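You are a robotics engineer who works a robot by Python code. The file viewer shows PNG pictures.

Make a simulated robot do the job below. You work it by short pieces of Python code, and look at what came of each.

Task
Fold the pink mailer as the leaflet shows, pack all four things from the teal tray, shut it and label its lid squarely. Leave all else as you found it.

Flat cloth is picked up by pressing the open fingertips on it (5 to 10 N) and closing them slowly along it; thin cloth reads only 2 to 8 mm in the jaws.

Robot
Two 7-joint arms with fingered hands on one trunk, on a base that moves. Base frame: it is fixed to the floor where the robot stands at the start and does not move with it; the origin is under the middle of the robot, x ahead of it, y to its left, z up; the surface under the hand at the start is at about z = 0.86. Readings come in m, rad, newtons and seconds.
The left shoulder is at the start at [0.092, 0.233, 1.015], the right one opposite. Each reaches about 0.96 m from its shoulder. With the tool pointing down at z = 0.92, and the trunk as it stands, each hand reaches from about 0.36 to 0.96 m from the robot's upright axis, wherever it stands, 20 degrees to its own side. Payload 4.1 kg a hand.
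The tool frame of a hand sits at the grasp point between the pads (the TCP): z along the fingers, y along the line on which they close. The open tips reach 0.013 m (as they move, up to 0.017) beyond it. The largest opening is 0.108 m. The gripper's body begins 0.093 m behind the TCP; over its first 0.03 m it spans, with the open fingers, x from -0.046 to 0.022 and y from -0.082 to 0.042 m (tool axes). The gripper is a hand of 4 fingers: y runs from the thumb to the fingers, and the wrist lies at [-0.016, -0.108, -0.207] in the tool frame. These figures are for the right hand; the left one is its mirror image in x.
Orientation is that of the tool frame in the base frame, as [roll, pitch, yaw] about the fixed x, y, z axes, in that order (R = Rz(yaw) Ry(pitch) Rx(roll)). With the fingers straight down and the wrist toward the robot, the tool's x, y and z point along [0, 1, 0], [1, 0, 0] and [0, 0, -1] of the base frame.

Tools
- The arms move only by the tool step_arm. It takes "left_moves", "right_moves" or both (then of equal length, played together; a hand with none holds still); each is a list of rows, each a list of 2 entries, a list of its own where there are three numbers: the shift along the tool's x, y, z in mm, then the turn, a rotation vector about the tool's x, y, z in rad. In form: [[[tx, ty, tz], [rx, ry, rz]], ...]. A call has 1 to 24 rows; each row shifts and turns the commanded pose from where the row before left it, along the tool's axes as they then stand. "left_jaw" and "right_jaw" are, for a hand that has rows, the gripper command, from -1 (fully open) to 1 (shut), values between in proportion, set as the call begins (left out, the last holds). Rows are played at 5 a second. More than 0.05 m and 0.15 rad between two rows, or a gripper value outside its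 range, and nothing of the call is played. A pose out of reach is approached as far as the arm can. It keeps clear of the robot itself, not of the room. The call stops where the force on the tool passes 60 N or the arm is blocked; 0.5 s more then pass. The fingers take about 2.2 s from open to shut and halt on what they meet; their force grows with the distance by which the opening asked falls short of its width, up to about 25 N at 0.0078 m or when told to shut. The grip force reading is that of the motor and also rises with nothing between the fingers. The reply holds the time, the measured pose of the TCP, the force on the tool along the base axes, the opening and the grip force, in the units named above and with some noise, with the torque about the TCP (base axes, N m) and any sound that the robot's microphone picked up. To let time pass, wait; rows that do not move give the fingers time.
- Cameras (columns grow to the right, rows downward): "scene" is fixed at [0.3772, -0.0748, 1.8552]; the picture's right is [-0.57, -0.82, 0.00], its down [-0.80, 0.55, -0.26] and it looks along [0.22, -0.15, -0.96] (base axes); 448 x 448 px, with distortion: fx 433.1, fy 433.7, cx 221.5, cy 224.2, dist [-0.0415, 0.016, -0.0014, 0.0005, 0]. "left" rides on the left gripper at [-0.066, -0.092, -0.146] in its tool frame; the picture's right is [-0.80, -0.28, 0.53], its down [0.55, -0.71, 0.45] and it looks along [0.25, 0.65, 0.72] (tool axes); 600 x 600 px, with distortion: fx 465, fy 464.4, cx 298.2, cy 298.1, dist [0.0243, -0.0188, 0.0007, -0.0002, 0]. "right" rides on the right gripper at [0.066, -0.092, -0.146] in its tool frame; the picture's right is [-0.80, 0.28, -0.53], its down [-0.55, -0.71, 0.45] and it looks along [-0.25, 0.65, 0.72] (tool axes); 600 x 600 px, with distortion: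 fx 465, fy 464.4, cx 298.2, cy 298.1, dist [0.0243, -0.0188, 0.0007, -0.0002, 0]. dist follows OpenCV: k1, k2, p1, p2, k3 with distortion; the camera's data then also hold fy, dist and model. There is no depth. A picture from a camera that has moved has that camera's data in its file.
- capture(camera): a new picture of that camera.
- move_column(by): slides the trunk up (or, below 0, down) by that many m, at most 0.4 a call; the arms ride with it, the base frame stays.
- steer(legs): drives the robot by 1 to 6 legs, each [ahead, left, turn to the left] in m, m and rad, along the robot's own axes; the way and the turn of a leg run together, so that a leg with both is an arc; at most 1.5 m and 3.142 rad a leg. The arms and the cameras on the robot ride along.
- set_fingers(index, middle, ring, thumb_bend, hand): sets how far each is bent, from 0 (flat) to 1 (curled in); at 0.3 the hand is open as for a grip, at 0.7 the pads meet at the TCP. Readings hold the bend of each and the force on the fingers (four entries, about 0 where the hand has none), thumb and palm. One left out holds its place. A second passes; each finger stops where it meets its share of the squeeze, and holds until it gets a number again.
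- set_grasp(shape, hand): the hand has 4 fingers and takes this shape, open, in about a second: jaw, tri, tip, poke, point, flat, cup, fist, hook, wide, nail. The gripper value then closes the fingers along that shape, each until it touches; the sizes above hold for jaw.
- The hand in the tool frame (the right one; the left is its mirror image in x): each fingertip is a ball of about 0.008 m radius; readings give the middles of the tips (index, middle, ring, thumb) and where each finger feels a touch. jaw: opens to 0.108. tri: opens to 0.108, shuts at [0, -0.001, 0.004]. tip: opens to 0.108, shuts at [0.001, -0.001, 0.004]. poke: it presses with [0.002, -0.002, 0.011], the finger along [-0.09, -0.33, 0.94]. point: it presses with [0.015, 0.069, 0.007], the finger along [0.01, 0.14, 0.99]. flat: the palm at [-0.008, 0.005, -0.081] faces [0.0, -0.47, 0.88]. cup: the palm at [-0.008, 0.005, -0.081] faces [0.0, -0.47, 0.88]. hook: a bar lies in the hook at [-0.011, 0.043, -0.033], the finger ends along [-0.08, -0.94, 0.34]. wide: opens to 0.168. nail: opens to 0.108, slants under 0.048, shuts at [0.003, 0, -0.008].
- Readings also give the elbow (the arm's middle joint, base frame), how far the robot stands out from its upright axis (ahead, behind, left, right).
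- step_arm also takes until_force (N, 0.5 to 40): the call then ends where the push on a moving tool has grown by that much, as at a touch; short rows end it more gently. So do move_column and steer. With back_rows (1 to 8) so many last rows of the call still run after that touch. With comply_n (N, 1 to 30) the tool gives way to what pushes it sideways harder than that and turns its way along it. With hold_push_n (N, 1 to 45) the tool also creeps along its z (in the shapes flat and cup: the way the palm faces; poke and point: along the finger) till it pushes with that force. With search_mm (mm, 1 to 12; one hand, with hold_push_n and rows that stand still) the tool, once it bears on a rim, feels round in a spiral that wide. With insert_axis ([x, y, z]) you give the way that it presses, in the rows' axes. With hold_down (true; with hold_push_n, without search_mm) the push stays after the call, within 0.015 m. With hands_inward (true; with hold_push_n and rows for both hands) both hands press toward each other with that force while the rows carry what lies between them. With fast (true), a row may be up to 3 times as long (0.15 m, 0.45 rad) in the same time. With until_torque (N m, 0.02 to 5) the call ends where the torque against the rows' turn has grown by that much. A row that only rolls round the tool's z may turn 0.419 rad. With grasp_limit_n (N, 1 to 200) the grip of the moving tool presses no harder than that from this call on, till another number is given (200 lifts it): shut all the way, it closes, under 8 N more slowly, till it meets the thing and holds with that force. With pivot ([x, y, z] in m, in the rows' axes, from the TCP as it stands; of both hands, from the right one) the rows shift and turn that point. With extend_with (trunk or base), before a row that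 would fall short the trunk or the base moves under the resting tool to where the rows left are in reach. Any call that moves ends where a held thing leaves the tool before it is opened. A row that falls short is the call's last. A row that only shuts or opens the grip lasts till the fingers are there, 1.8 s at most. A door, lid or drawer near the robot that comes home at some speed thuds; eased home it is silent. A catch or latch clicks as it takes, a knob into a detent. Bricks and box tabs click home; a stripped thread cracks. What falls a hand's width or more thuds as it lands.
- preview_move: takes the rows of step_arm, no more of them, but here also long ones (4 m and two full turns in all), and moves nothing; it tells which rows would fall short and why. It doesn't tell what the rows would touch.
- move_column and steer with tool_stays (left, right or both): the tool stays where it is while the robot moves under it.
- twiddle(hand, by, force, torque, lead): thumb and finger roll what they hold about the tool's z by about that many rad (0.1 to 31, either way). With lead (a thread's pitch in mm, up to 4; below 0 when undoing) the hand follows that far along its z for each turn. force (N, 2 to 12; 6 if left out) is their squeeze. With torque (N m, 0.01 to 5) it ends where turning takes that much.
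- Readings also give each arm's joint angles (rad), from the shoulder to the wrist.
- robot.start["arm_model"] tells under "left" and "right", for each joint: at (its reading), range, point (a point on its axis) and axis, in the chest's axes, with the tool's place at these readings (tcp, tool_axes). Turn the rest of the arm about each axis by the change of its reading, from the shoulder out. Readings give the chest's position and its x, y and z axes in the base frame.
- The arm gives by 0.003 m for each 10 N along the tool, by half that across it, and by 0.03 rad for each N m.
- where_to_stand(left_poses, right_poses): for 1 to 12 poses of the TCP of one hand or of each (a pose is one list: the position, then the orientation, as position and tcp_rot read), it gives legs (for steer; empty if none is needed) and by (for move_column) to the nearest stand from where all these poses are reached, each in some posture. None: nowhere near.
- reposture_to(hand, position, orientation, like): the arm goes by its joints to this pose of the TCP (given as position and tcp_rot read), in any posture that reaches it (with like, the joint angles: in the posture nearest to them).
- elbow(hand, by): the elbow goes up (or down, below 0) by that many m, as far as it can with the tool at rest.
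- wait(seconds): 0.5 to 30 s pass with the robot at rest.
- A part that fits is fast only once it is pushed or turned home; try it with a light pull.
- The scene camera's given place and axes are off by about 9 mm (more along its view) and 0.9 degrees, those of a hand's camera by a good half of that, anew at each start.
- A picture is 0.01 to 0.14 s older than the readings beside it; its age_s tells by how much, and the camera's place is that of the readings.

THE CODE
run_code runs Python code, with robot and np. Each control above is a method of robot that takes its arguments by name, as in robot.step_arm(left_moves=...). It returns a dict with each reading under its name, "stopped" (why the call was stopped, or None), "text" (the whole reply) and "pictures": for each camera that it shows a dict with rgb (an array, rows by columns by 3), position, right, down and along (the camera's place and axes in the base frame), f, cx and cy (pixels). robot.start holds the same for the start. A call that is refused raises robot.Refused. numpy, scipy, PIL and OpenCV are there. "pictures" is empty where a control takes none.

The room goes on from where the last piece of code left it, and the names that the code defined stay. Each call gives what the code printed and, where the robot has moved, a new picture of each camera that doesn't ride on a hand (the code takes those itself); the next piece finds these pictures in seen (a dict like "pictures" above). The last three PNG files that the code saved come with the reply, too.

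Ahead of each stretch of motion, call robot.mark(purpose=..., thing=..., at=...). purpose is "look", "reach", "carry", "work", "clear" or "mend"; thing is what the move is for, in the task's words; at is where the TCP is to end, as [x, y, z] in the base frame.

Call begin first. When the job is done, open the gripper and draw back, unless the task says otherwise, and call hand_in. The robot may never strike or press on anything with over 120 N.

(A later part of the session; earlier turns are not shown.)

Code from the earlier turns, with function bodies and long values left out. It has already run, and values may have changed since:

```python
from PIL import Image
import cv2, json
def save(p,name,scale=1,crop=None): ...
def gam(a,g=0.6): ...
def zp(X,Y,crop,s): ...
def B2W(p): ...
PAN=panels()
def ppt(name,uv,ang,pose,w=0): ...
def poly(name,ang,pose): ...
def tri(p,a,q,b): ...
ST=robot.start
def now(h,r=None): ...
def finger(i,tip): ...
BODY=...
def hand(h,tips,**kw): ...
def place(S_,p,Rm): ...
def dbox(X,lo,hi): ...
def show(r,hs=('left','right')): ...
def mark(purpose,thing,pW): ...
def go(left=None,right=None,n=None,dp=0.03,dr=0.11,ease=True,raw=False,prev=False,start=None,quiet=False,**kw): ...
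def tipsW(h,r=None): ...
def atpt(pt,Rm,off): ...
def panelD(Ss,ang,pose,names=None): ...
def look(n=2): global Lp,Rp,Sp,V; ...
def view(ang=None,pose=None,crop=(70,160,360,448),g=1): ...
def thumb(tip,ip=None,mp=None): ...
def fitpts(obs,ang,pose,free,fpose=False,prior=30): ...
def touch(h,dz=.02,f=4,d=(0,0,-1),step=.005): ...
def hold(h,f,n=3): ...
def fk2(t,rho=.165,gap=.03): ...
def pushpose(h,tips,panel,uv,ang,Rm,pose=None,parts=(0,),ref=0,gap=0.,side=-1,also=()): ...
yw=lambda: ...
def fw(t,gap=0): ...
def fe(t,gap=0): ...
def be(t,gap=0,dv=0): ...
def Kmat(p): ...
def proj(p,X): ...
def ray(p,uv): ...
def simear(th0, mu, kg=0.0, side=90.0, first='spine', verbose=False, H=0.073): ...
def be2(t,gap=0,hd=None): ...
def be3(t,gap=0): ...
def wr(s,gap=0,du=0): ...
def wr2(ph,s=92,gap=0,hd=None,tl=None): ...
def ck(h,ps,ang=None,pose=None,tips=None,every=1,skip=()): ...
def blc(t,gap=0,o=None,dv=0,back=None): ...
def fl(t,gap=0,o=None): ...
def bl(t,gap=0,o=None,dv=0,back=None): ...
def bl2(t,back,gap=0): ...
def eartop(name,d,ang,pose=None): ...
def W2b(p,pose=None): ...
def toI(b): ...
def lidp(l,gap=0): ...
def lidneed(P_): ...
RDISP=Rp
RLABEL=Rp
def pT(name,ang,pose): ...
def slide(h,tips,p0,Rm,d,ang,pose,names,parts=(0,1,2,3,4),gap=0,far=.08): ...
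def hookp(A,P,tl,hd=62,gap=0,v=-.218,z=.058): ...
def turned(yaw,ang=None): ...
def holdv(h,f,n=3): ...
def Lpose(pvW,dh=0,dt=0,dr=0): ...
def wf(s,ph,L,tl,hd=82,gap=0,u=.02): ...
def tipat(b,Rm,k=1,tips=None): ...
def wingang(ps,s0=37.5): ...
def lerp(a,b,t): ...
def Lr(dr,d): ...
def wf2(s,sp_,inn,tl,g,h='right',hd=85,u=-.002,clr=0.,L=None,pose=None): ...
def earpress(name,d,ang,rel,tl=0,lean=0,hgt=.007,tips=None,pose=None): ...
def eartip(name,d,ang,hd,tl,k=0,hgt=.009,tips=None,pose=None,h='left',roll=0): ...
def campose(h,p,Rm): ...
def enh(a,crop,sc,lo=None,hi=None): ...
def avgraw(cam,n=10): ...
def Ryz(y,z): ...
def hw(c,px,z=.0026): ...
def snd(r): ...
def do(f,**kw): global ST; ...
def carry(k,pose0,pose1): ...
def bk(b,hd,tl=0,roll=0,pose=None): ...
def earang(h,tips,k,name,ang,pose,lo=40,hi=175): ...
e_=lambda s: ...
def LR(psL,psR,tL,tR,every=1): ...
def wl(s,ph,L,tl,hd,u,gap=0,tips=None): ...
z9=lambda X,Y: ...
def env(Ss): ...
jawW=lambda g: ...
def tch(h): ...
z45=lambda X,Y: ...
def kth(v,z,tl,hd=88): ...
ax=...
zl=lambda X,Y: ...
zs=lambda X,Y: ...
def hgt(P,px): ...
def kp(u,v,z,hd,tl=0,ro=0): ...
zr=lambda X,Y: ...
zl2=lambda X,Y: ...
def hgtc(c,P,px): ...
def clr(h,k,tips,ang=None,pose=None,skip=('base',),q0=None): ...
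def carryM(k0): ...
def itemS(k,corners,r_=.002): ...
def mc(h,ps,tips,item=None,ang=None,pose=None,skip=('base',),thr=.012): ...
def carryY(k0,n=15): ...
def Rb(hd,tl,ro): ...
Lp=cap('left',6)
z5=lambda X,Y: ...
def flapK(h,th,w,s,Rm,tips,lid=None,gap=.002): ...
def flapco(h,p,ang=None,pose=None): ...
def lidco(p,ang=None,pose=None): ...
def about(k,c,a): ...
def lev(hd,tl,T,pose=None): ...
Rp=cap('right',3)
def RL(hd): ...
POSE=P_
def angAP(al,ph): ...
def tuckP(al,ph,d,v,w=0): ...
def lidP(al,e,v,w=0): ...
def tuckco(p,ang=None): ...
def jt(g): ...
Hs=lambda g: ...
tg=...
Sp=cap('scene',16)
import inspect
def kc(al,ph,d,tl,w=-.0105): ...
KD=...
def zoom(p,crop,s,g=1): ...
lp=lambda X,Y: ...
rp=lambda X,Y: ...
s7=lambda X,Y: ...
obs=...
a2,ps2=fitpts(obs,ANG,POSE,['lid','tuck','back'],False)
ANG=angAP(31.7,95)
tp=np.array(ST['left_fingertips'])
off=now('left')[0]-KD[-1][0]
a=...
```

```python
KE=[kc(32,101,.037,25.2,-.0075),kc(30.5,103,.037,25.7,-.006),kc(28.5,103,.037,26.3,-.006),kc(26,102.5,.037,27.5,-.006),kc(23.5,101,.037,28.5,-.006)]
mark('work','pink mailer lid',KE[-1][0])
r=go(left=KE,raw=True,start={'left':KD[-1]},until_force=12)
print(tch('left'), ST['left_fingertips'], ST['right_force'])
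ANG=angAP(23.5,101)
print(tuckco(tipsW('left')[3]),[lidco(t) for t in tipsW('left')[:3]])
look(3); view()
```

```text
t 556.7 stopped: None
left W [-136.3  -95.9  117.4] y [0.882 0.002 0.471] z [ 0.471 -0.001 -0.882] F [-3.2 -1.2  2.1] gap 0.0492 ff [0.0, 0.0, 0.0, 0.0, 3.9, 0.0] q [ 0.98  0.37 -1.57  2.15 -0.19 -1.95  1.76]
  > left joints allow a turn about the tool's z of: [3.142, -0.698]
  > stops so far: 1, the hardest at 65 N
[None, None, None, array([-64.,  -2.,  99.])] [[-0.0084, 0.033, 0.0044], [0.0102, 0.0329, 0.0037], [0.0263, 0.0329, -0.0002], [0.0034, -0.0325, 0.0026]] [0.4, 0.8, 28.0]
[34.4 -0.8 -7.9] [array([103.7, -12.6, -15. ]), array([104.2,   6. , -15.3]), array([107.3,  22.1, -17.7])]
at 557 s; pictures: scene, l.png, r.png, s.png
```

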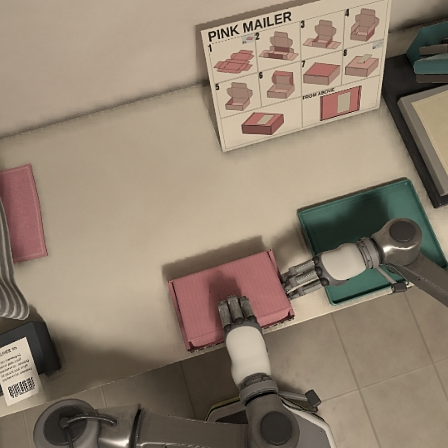

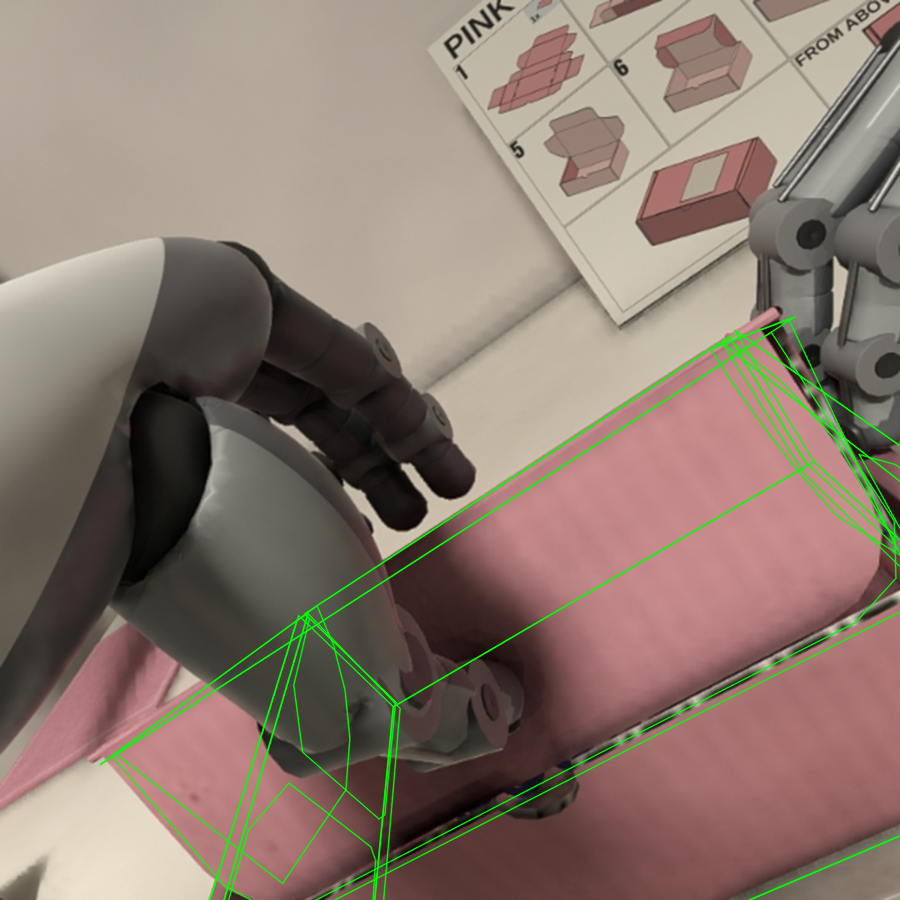

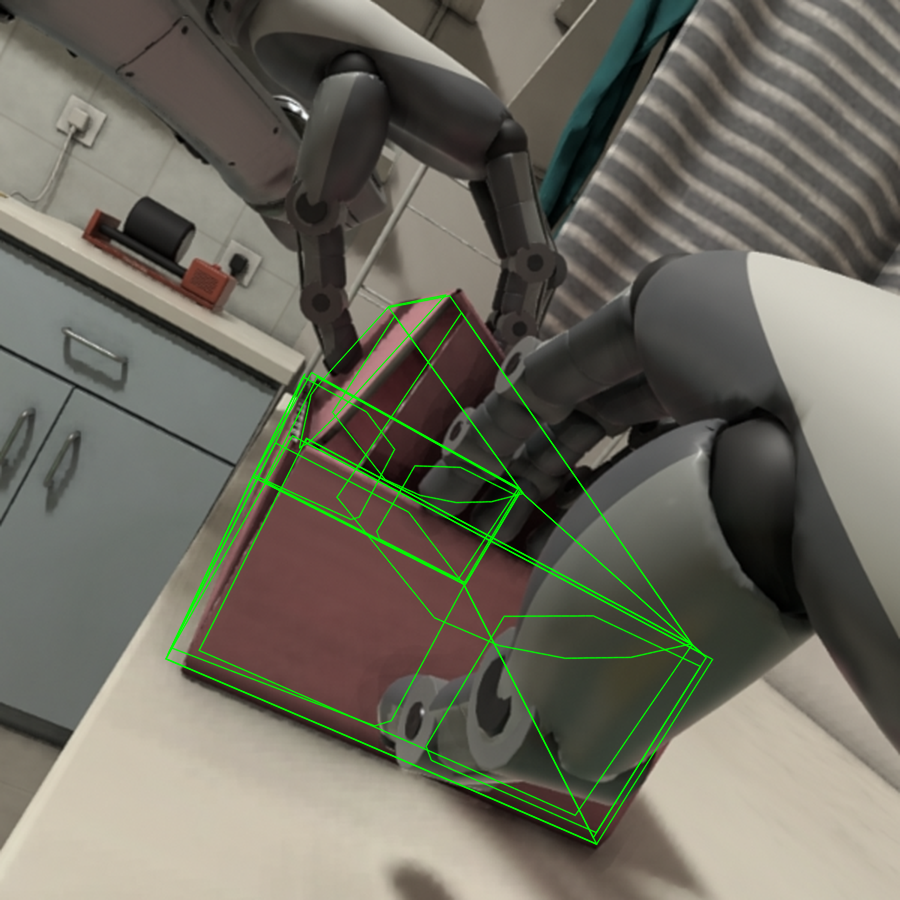

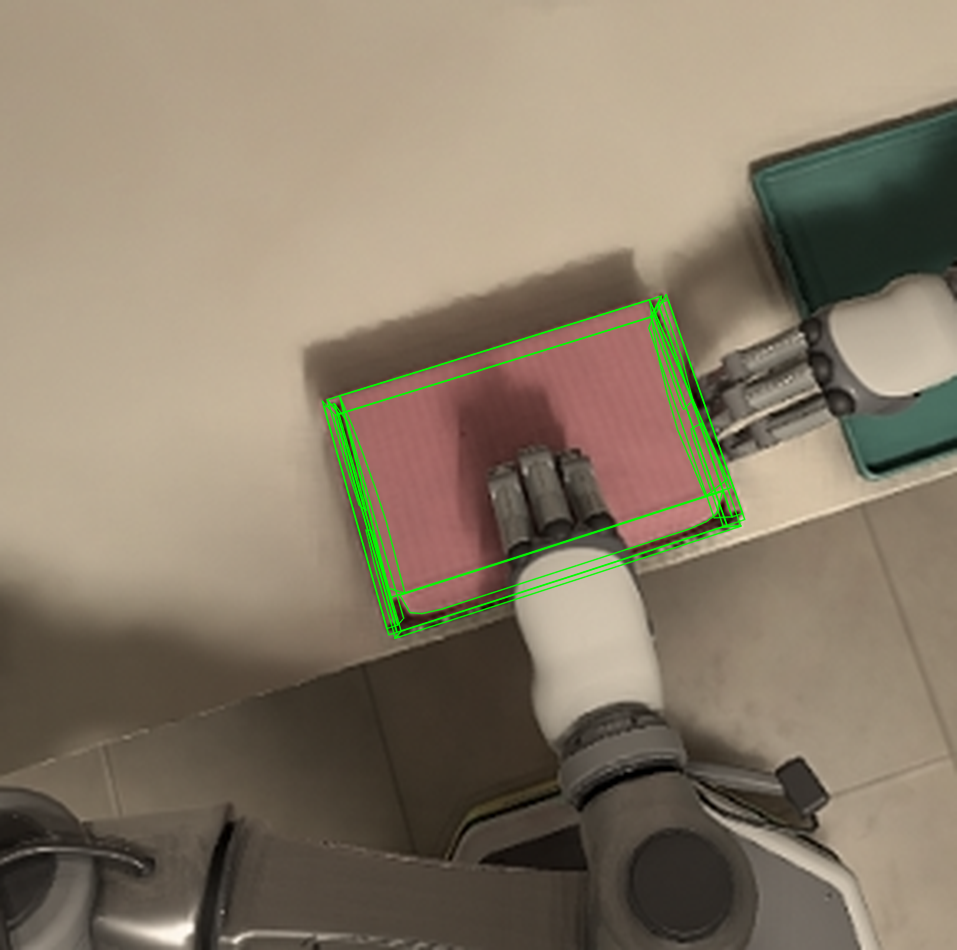

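```python
KF=[kc(21.5,99,.037,29,-.0065),kc(19.5,96.5,.037,29.5,-.007)]
tp=np.array(ST['left_fingertips']); off=now('left')[0]-KE[-1][0]; print(off)
for k in KF: print(k[0].round(4),[W2b(t).round(4) for t in k[0]+off+tp@k[1].T])
for al in (25,22,20,18,15,10,5,0):
    a=angAP(al,95); A=place(hand('right',ST['right_fingertips'])[0],*now('right')); d=panelD(A,a,POSE,['lid','dustR','tuck']); print(al,{k:round(v*1e3,1) for k,v in d.items()})
mark('work','pink mailer lid',KF[-1][0])
r=go(left=KF,raw=True,start={'left':KE[-1]},until_force=12)
print(tch('left'), ST['right_force'], ST['right_finger forces'])
look(2); ANG=angAP(21,99); view()
```

```text
[-0.0029 -0.0014  0.0021]
[-0.136  -0.0945  0.111 ] [array([-0.0159, -0.0126,  0.1253]), array([-0.0163,  0.006 ,  0.1258]), array([-0.0182,  0.0221,  0.1292]), array([-0.074 , -0.0008,  0.0951])]
[-0.1387 -0.0945  0.1067] [array([-0.0187, -0.0126,  0.1213]), array([-0.0191,  0.006 ,  0.1218]), array([-0.021 ,  0.0221,  0.1252]), array([-0.0766, -0.0008,  0.0906])]
25 {'lid': np.float64(2.2), 'dustR': np.float64(1.4), 'tuck': np.float64(29.8)}
22 {'lid': np.float64(1.1), 'dustR': np.float64(1.1), 'tuck': np.float64(29.6)}
20 {'lid': np.float64(1.5), 'dustR': np.float64(1.4), 'tuck': np.float64(29.7)}
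18 {'lid': np.float64(1.2), 'dustR': np.float64(1.2), 'tuck': np.float64(29.8)}
15 {'lid': np.float64(1.4), 'dustR': np.float64(1.4), 'tuck': np.float64(30.3)}
10 {'lid': np.float64(1.4), 'dustR': np.float64(1.4), 'tuck': np.float64(31.0)}
5 {'lid': np.float64(1.7), 'dustR': np.float64(1.7), 'tuck': np.float64(31.4)}
0 {'lid': np.float64(5.4), 'dustR': np.float64(5.4), 'tuck': np.float64(32.9)}
t 557.6 stopped: None
left W [-139.   -97.4  107.3] y [0.872 0.001 0.489] z [ 0.489 -0.002 -0.872] F [-3.1  0.2  1.6] gap 0.0501 ff [0.1, 0.0, 0.0, 0.0, 2.7, 0.0] q [ 0.97  0.36 -1.61  2.13 -0.23 -1.95  1.77]
  > left joints allow a turn about the tool's z of: [3.142, -0.698]
  > stops so far: 1, the hardest at 65 N
[None, None, None, array([-68.,  -2.,  87.])] [-0.4, 0.4, 26.9] [0.1, 27.9, 0.0, 0.1, 0.0, 0.0]
at 558 s; pictures: scene, l.png, r.png, s.png
```

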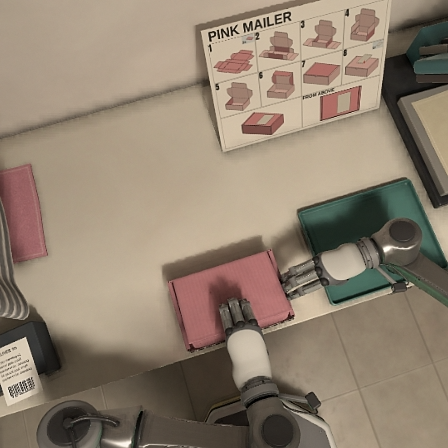

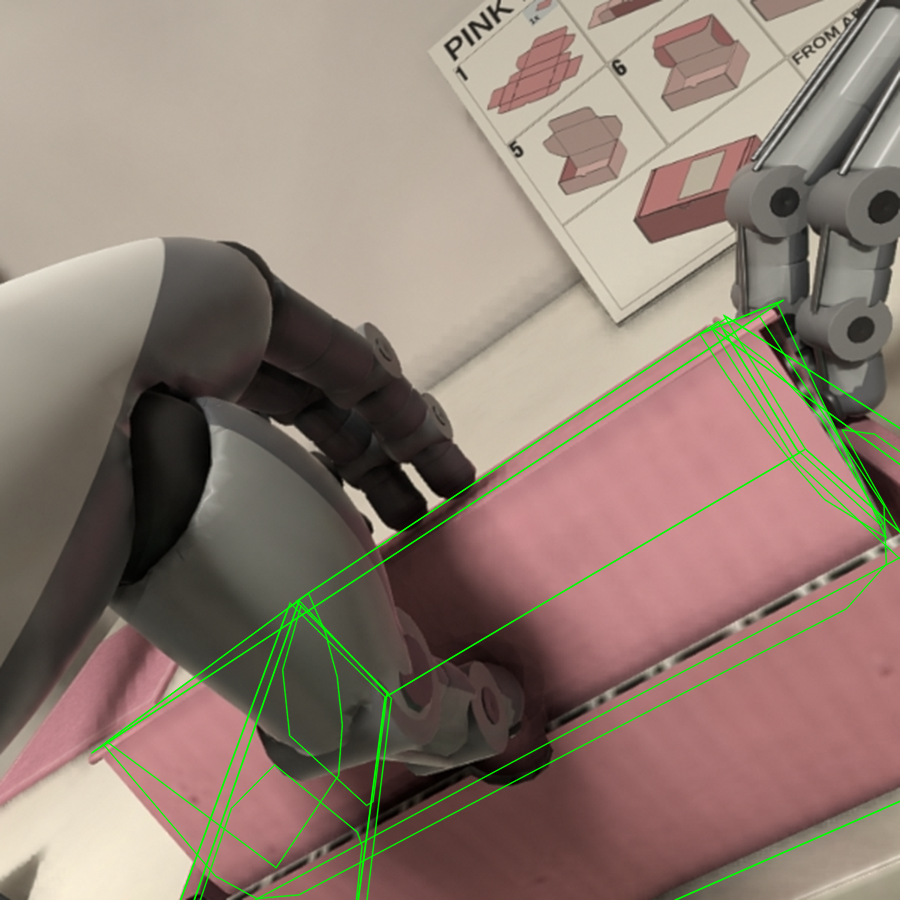

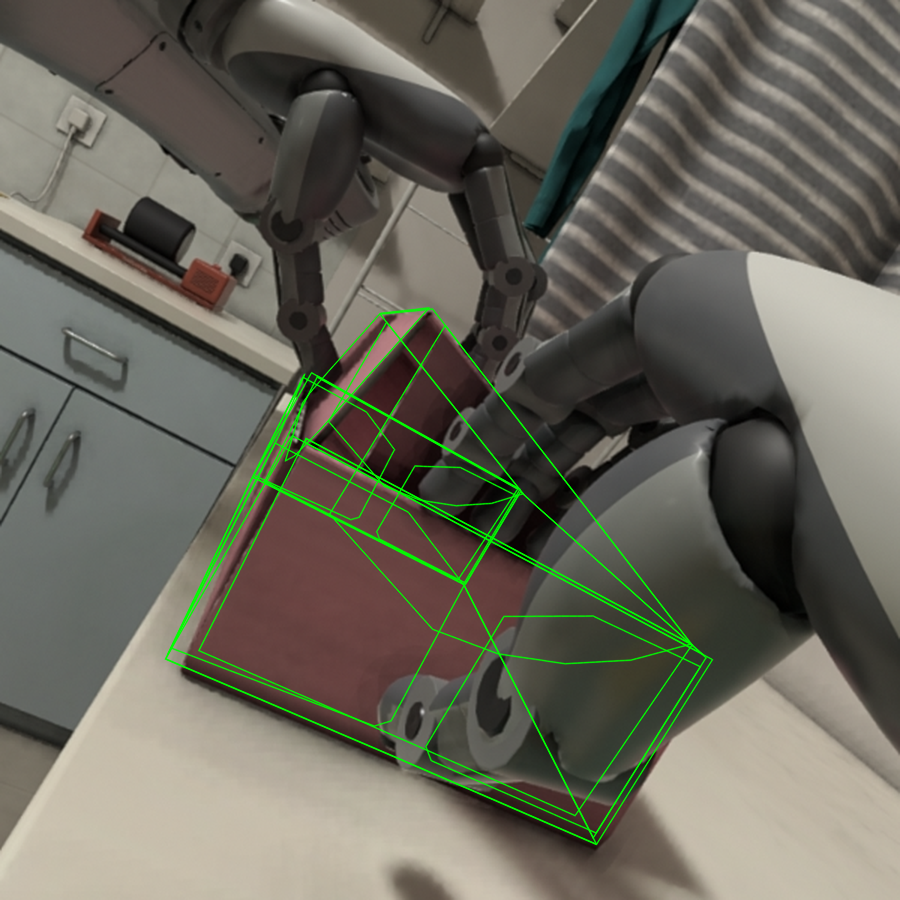

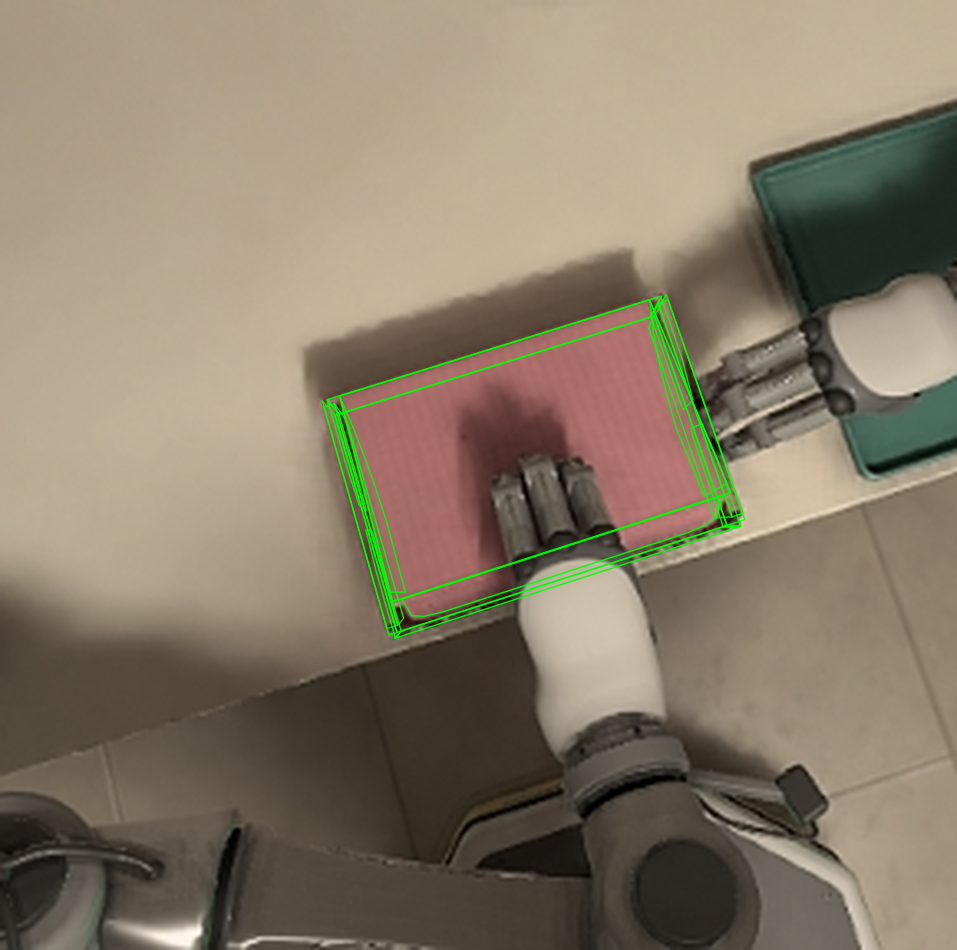

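```python
print(type(RDISP), type(RLABEL))
for n,p in (('a',RDISP),('b',RLABEL)):
    print(B2W(np.array(p['position'])).round(3))
    save(gam(p['rgb'],.8),n+'.png',1.5)
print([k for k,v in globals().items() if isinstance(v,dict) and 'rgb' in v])
save(zoom(Sp,(190,0,400,160),5,1),'s.png')
```

```text
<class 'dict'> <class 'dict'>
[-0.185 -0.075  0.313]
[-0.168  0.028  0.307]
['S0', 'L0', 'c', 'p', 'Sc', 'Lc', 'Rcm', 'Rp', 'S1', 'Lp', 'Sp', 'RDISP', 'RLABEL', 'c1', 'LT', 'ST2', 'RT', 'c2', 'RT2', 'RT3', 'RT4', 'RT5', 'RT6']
at 558 s; pictures: a.png, b.png, s.png
```

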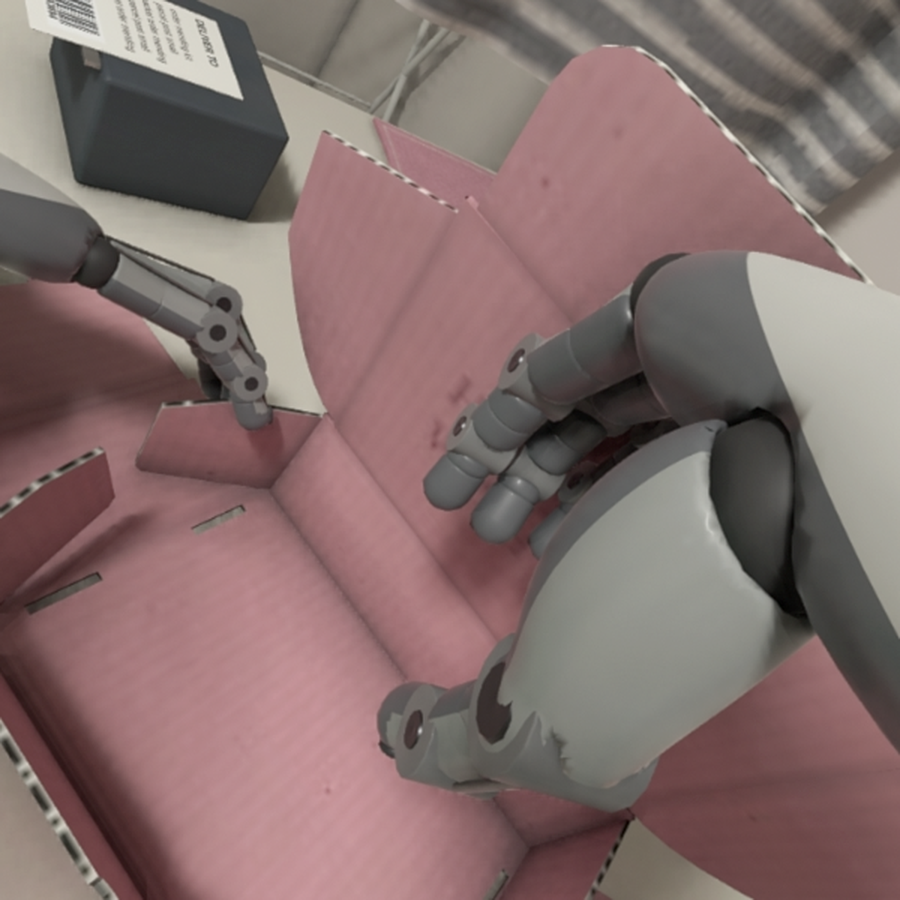

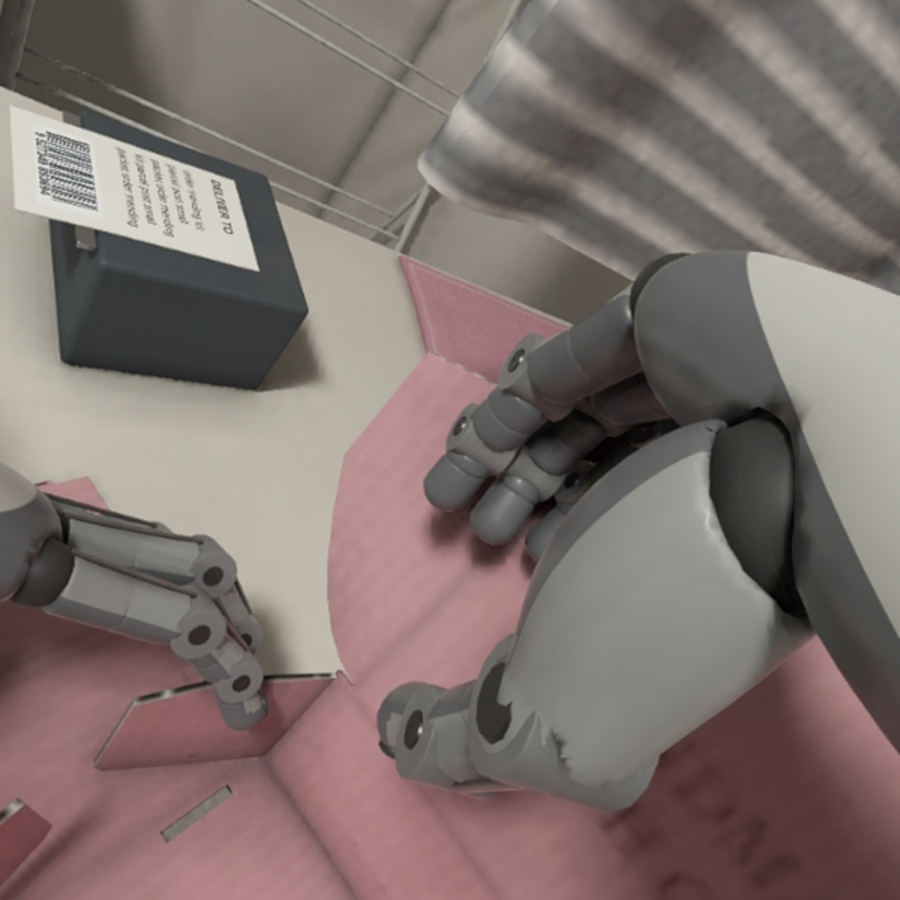

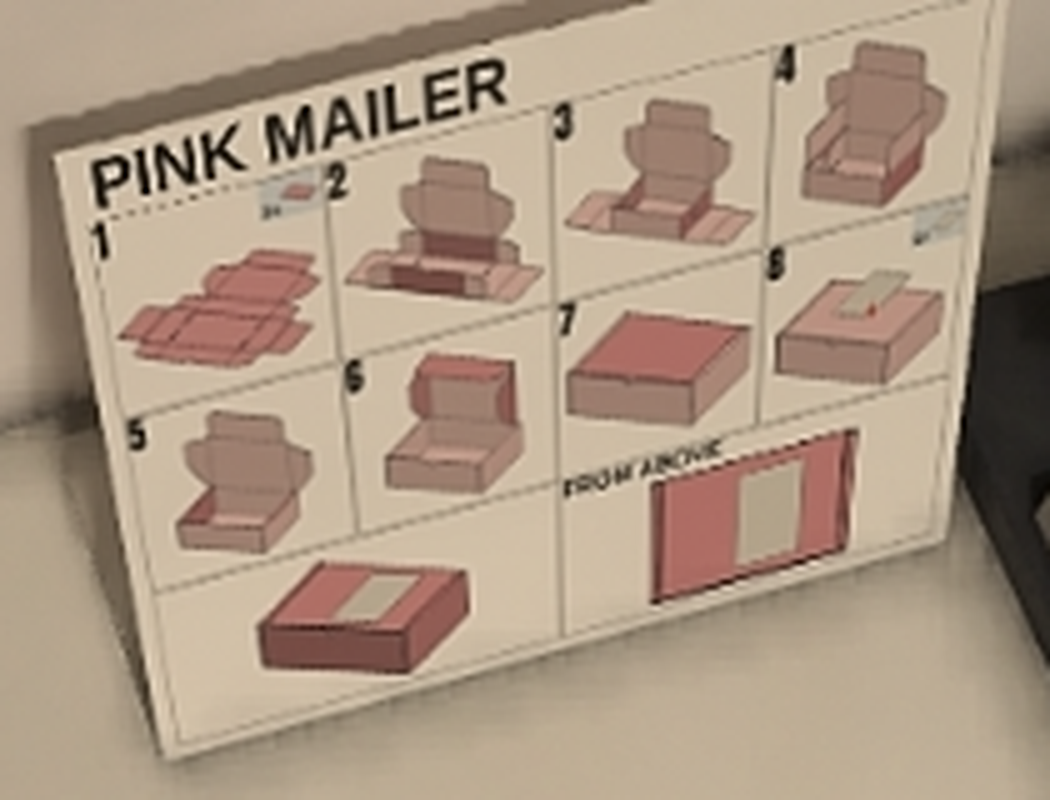

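```python
mark('work','pink mailer lid',now('left')[0])
r=do(robot.set_fingers,thumb_bend=0.32,hand='left'); show(r)
print(tch('left'),ST['left_fingertips'])
look(2); view()
print([lidco(t) for t in tipsW('left')[:3]])
```

```text
t 558.6 stopped: None
left W [-138.6  -96.4  106.5] y [0.871 0.001 0.49 ] z [ 0.49  -0.002 -0.871] F [ 0.4 -0.4 -0.2] gap 0.0779 ff [0.1, 0.0, 0.0, 0.1, 0.0, 0.0] q [ 0.97  0.36 -1.61  2.13 -0.23 -1.95  1.77]
right W [-115.3 -232.    63.4] y [0.037 0.708 0.705] z [-0.082  0.706 -0.704] F [-0.2  0.1 27.2] gap 0.0466 ff [0.0, 27.0, 0.0, 0.1, 0.0, 0.1] q [ 0.52  0.95 -0.92  1.37 -0.43  1.13  1.28]
  > stops so far: 1, the hardest at 65 N
[] [[-0.0084, 0.033, 0.0044], [0.0102, 0.0329, 0.0037], [0.0263, 0.0329, -0.0002], [0.0067, -0.0588, 0.0016]]
[array([101.7, -13.2,  -9. ]), array([102.3,   5.4,  -9.4]), array([105.2,  21.5, -11.8])]
at 559 s; pictures: scene, l.png, r.png, s.png
```

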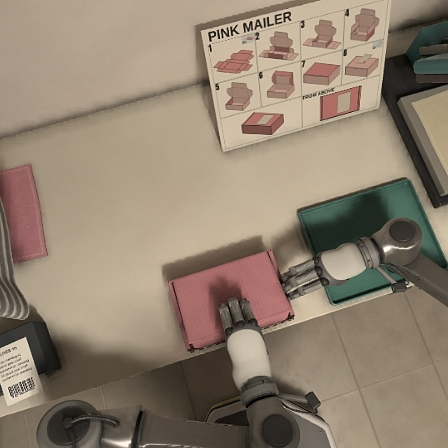

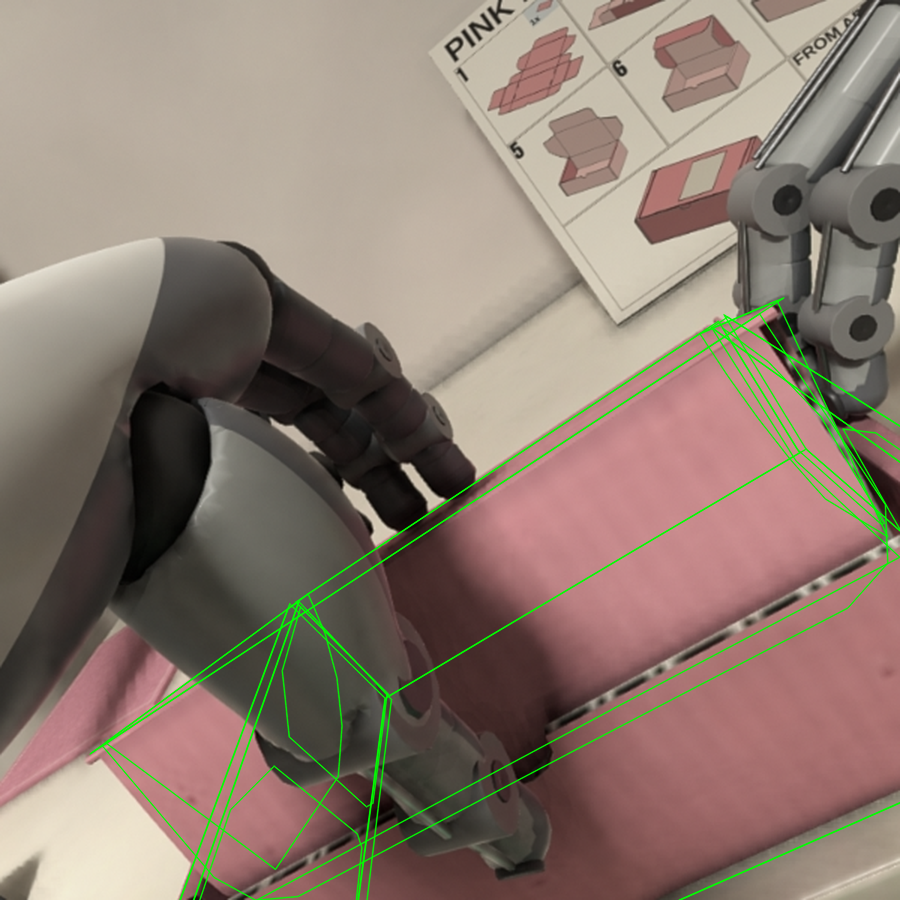

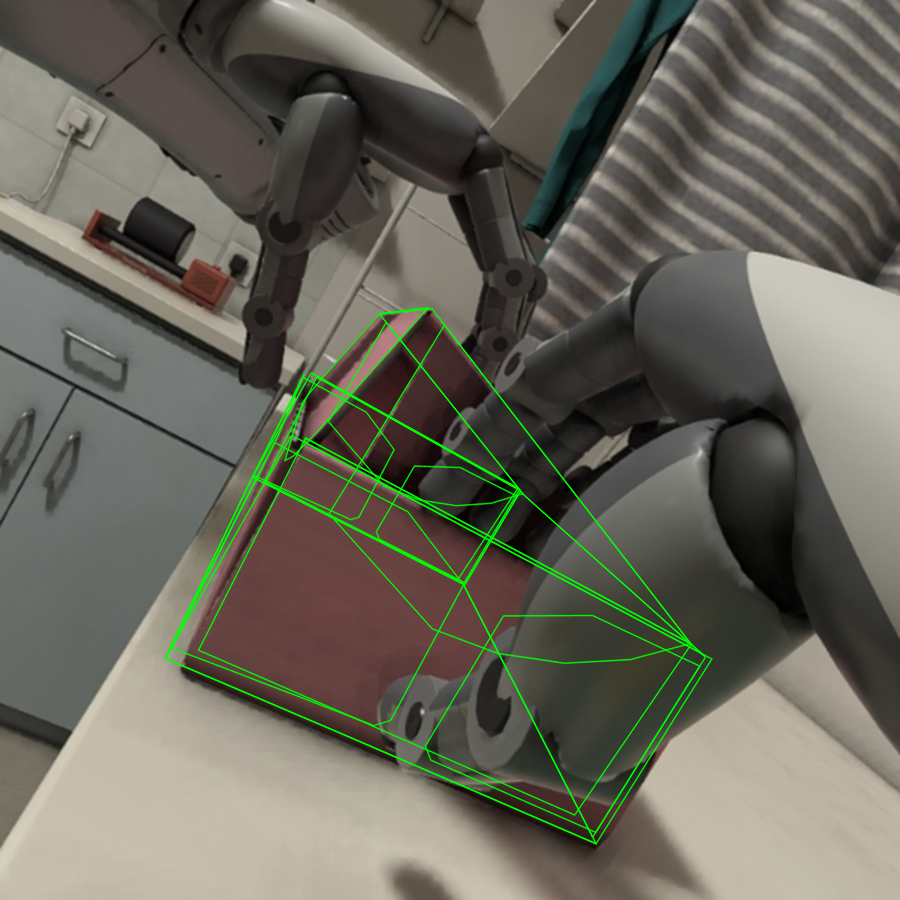

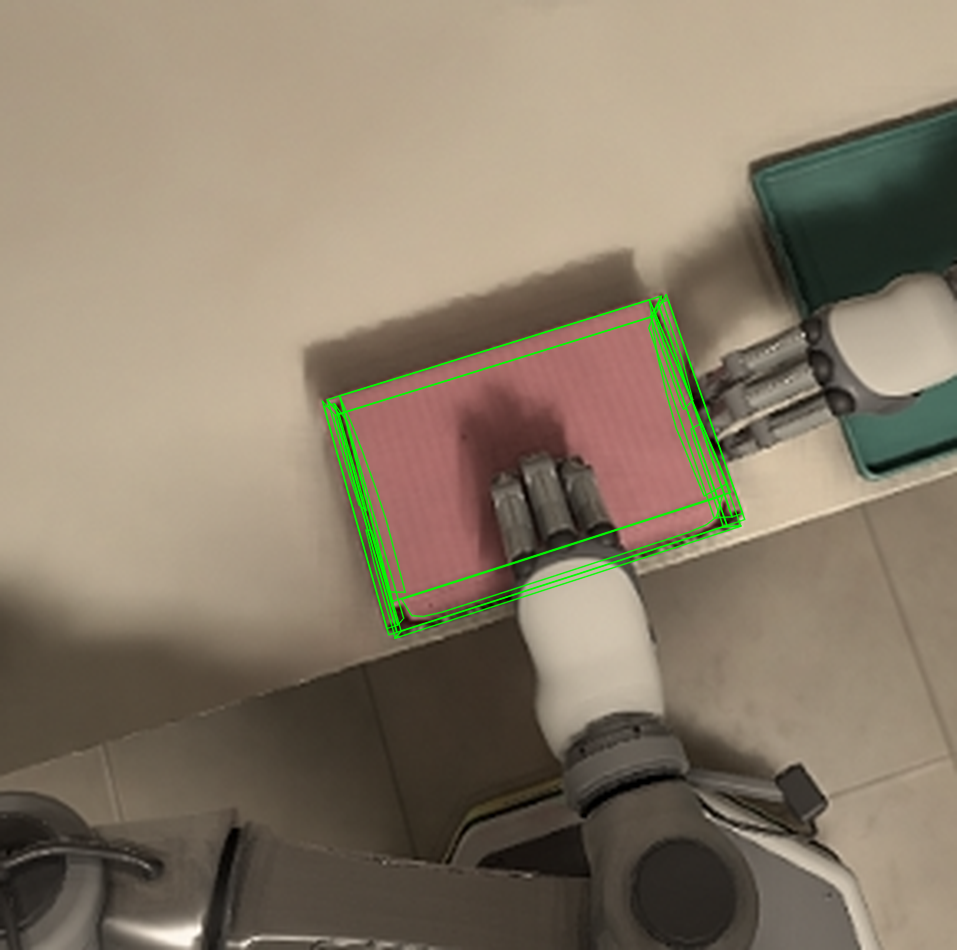

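```python
p,Rm=now('left'); TI=np.array(ST['left_fingertips'])[0]
print(lidP(20.5,.1425-.102+.002,-.013,-.0105), tipsW('left')[0])
e0=.2925-.148-.102
def kl(al,sl=0): 
    return (p+lidP(al,e0+sl,0,-.0105)-lidP(21,e0,0,-.0105),Rm)
KG=[kl(a) for a in (18,15,12,9,6,4,2,0,-1.5,-3,-4.5)]
for k in KG[::2]: print(k[0].round(4), W2b(k[0]+k[1]@TI).round(4), W2b(k[0]+k[1]@np.array(ST['left_fingertips'])[3]).round(4))
go(left=KG,raw=True,prev=True)
mark('work','pink mailer lid',KG[-3][0])
r=go(left=KG,raw=True,until_force=10)
print(tch('left'), ST['right_force'], ST['right_finger forces'],[W2b(t).round(4) for t in tipsW('left')])
ANG=angAP(0,90); look(3); view()
```

```text
[-0.1079 -0.1046  0.1196] [-0.1077 -0.1048  0.1189]
[-0.1409 -0.0964  0.1016] [-0.018  -0.0132  0.114 ] [-0.0994  0.0021  0.0714]
[-0.1448 -0.0964  0.0916] [-0.0219 -0.0132  0.104 ] [-0.1032  0.0021  0.0614]
[-0.1475 -0.0965  0.0812] [-0.0246 -0.0132  0.0936] [-0.1059  0.0021  0.051 ]
[-0.1487 -0.0965  0.0742] [-0.0258 -0.0132  0.0866] [-0.1072  0.0021  0.044 ]
[-0.1494 -0.0965  0.068 ] [-0.0265 -0.0132  0.0803] [-0.1078  0.0021  0.0377]
[-0.1497 -0.0965  0.0626] [-0.0268 -0.0132  0.075 ] [-0.1081  0.0021  0.0324]
11 rows every row is in reach
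left fingertips at the last pose, as now bent (base frame): [[0.411, -0.149, 0.937], [0.417, -0.131, 0.937], [0.42, -0.114, 0.94], [0.338, -0.11, 0.893]]
t 561.2 stopped: None
left W [-152.2  -95.8   66.6] y [0.866 0.001 0.501] z [ 0.501 -0.002 -0.866] F [-1.1  1.5  7.2] gap 0.0779 ff [0.4, 7.0, 0.0, 0.0, 0.1, 0.1] q [ 0.92  0.35 -1.69  2.06 -0.3  -1.91  1.83]
  > left joints allow a turn about the tool's z of: [3.316, -0.698]
  > stops so far: 1, the hardest at 65 N
[array([-29., -13.,  74.]), array([-24.,   6.,  73.]), None, None] [0.9, -0.3, 27.4] [0.0, 27.0, 0.0, 0.0, 0.0, 0.1] [array([-0.0295, -0.0125,  0.0793]), array([-0.0268,  0.0059,  0.0809]), array([-0.0318,  0.0222,  0.0832]), array([-0.1103,  0.0027,  0.0358])]
at 561 s; pictures: scene, l.png, r.png, s.png
```

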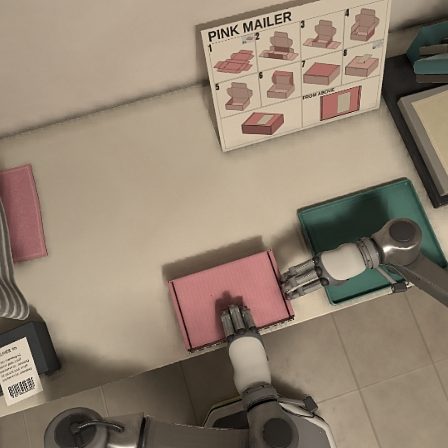

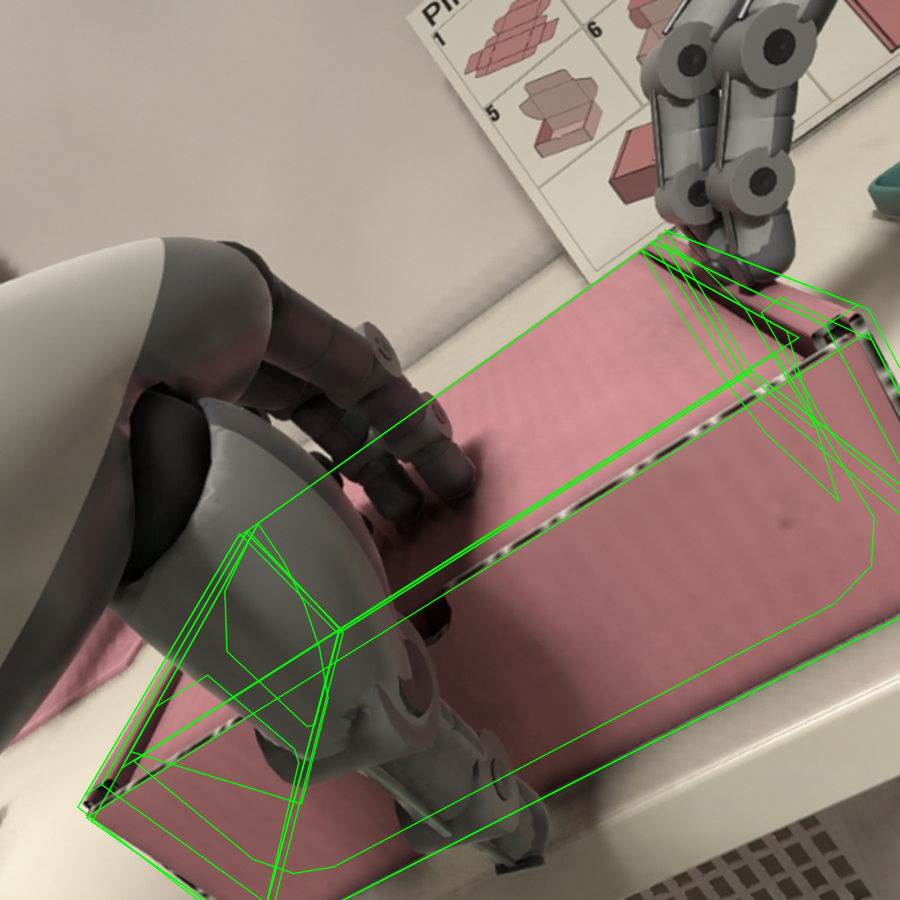

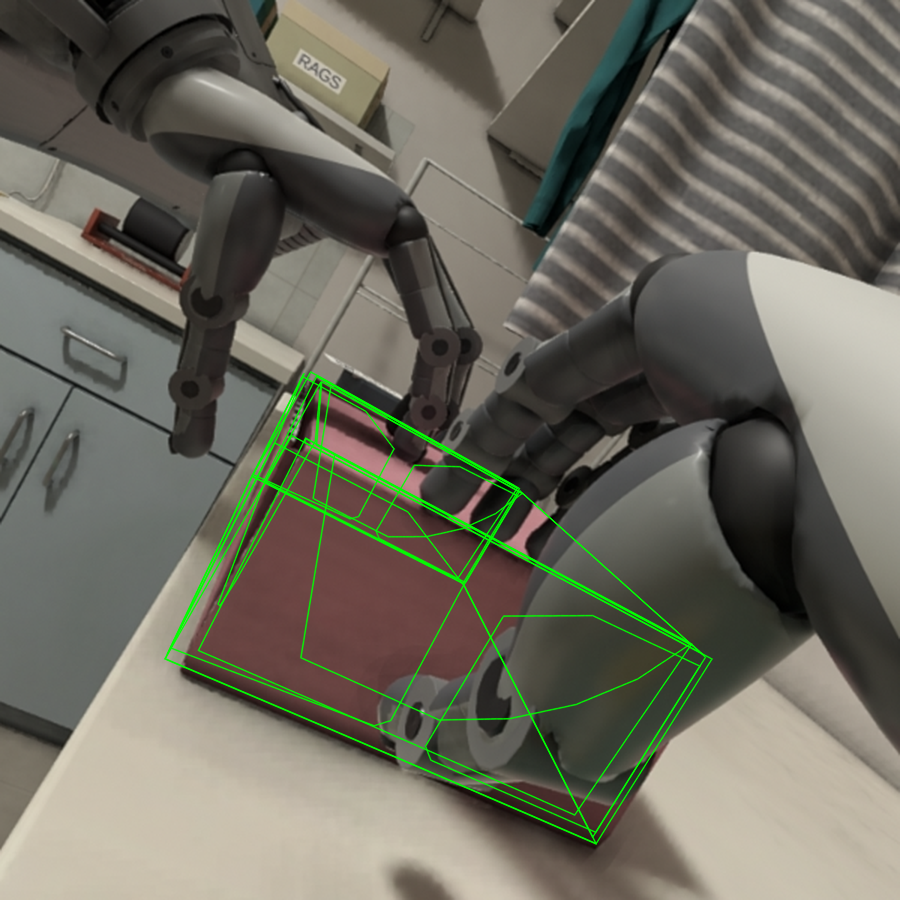

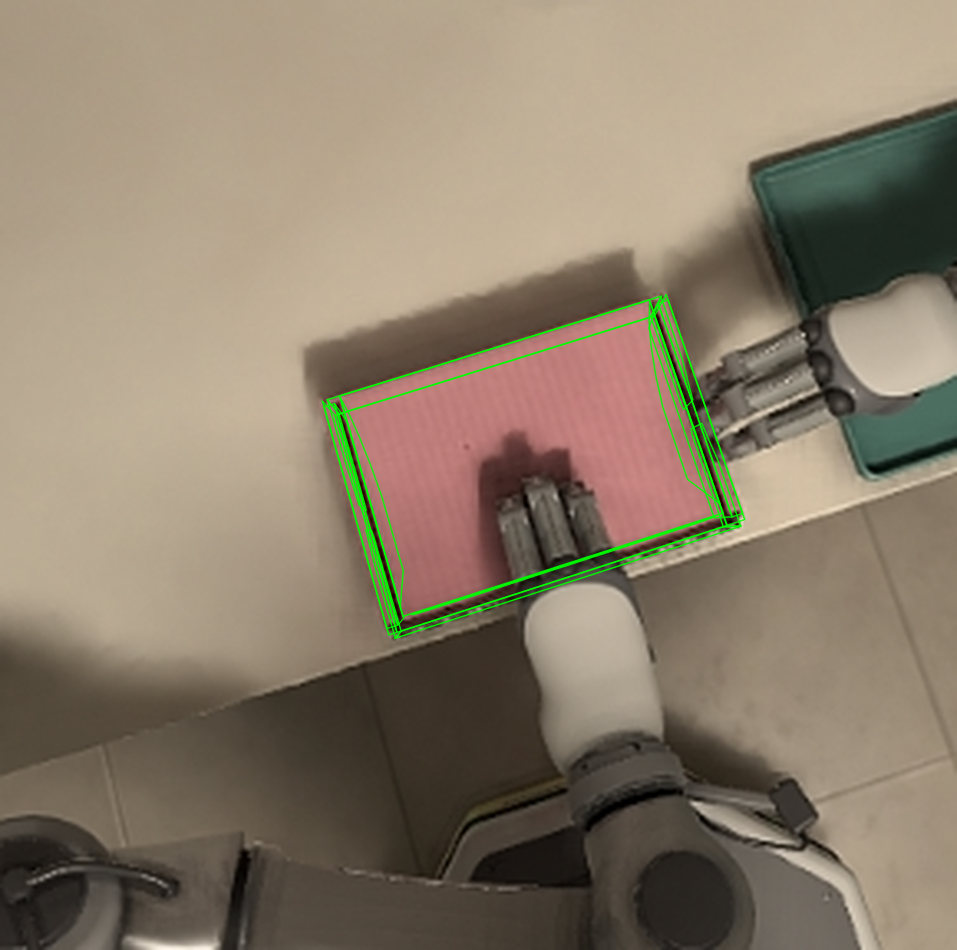

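```python
import matplotlib; matplotlib.use('Agg'); import matplotlib.pyplot as plt
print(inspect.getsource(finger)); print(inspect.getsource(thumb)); print(BODY.round(3))
Hs,tg=hand('left',jt(.001))
fig,ax=plt.subplots(1,2,figsize=(15,7))
for a_,(i,j) in zip(ax,((2,1),(2,0))):
    for s_,t in zip(Hs,tg): a_.add_patch(plt.Circle((s_[i],s_[j]),s_[3],fill=False,color='rgbmk'[t],lw=.6))
    a_.set_xlim(-.25,.03); a_.set_ylim(-.16,.1); a_.set_aspect('equal'); a_.grid()
plt.savefig('a.png',dpi=80); plt.close()
```

```text
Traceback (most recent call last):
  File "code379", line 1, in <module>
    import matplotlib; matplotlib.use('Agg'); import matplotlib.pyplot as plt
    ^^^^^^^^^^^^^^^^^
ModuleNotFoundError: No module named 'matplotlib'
at 561 s; pictures: none, as the robot has not moved
```

```python
print(BODY.round(3))
def side(sets,lines,u0=-.36,u1=.02,z0=-.08,z1=.26,s=2600,name='a.png',ax=(0,2)):
    im=np.full((int((z1-z0)*s),int((u1-u0)*s),3),255,np.uint8); P=lambda u,z:(int((u-u0)*s),int((z1-z)*s))
    for u in np.arange(np.ceil(u0/.02)*.02,u1,.02): cv2.line(im,P(u,z0),P(u,z1),(235,235,235),1)
    for z in np.arange(np.ceil(z0/.02)*.02,z1,.02): cv2.line(im,P(u0,z),P(u1,z),(235,235,235),1)
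    for S_,c in sets:
        for q in S_: cv2.circle(im,P(q[ax[0]],q[ax[1]]),max(1,int(q[3]*s)),c,1,cv2.LINE_AA)
    for L_,c in lines: cv2.polylines(im,[np.array([P(*q) for q in L_],np.int32)],False,c,2,cv2.LINE_AA)
    save(im,name)
Hs,tg=hand('left',jt(.001))
ZL=.0745
def kplace(beta,dep=.012,hd=0,uc=None):
    uc=POSE[0]+.001 if uc is None else uc
    far=np.array([uc+.0575,POSE[1],ZL]); Rm=Rb(hd,90-beta,0); pin=far-Rm[:,2]*(.115-dep)
    return atpt(pin,Rm,np.array([0,0,.0035]))
BOXL=[([(-.181,-.04),(-.181,0),(.02,0)],(0,0,0)),([(-.171,0),(-.171,.074),(-.016,.074),(-.016,0)],(255,0,150))]
for b in (15,20,25,30,35,40):
    k=kplace(b); A=place(Hs,*k); d=dbox(A[:,:3],(-.171,-.21,0),(-.016,.022,.074))-A[:,3]
    print(b,k[0].round(3),'box',(d.min()*1e3).round(1),tg[d.argmin()],'table',(env(A)['table']*1e3).round(1))
k=kplace(25)
side([(place(Hs,*k),(0,0,200))],BOXL+[([(k[0]+k[1]@[0,0,a])[[0,2]] for a in (-.0085,.1065)],(0,150,0))])
```

```text
[[ 0.003  0.022 -0.095  0.02 ]
 [ 0.002  0.012 -0.104  0.021]
 [ 0.001  0.001 -0.112  0.021]
 [ 0.    -0.009 -0.121  0.022]
 [-0.    -0.019 -0.129  0.022]
 [-0.001 -0.029 -0.138  0.023]
 [-0.002 -0.04  -0.146  0.023]
 [-0.003 -0.05  -0.155  0.024]
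 [-0.029  0.02  -0.095  0.02 ]
 [-0.029  0.01  -0.104  0.021]
 [-0.028  0.    -0.112  0.021]
 [-0.028 -0.01  -0.121  0.022]
 [-0.027 -0.02  -0.129  0.022]
 [-0.027 -0.03  -0.138  0.023]
 [-0.026 -0.04  -0.146  0.023]
 [-0.026 -0.05  -0.155  0.024]
 [-0.016 -0.06  -0.15   0.036]
 [-0.016 -0.072 -0.164  0.038]
 [-0.016 -0.084 -0.178  0.04 ]
 [-0.016 -0.096 -0.193  0.043]
 [-0.016 -0.108 -0.207  0.045]
 [ 0.07  -0.099 -0.154  0.02 ]
 [ 0.06  -0.099 -0.16   0.018]
 [ 0.05  -0.1   -0.167  0.016]
 [ 0.04  -0.1   -0.174  0.014]
 [ 0.03  -0.1   -0.18   0.012]]
15 [-0.136 -0.092  0.102] box 3.8 3 table 77.8
20 [-0.134 -0.092  0.111] box 14.8 3 table 88.8
25 [-0.13  -0.092  0.12 ] box 25.6 3 table 99.6
30 [-0.126 -0.092  0.128] box 36.2 3 table 110.2
35 [-0.121 -0.092  0.136] box 44.9 3 table 118.9
40 [-0.115 -0.092  0.143] box 52.5 3 table 126.5
at 561 s; pictures: a.png
```

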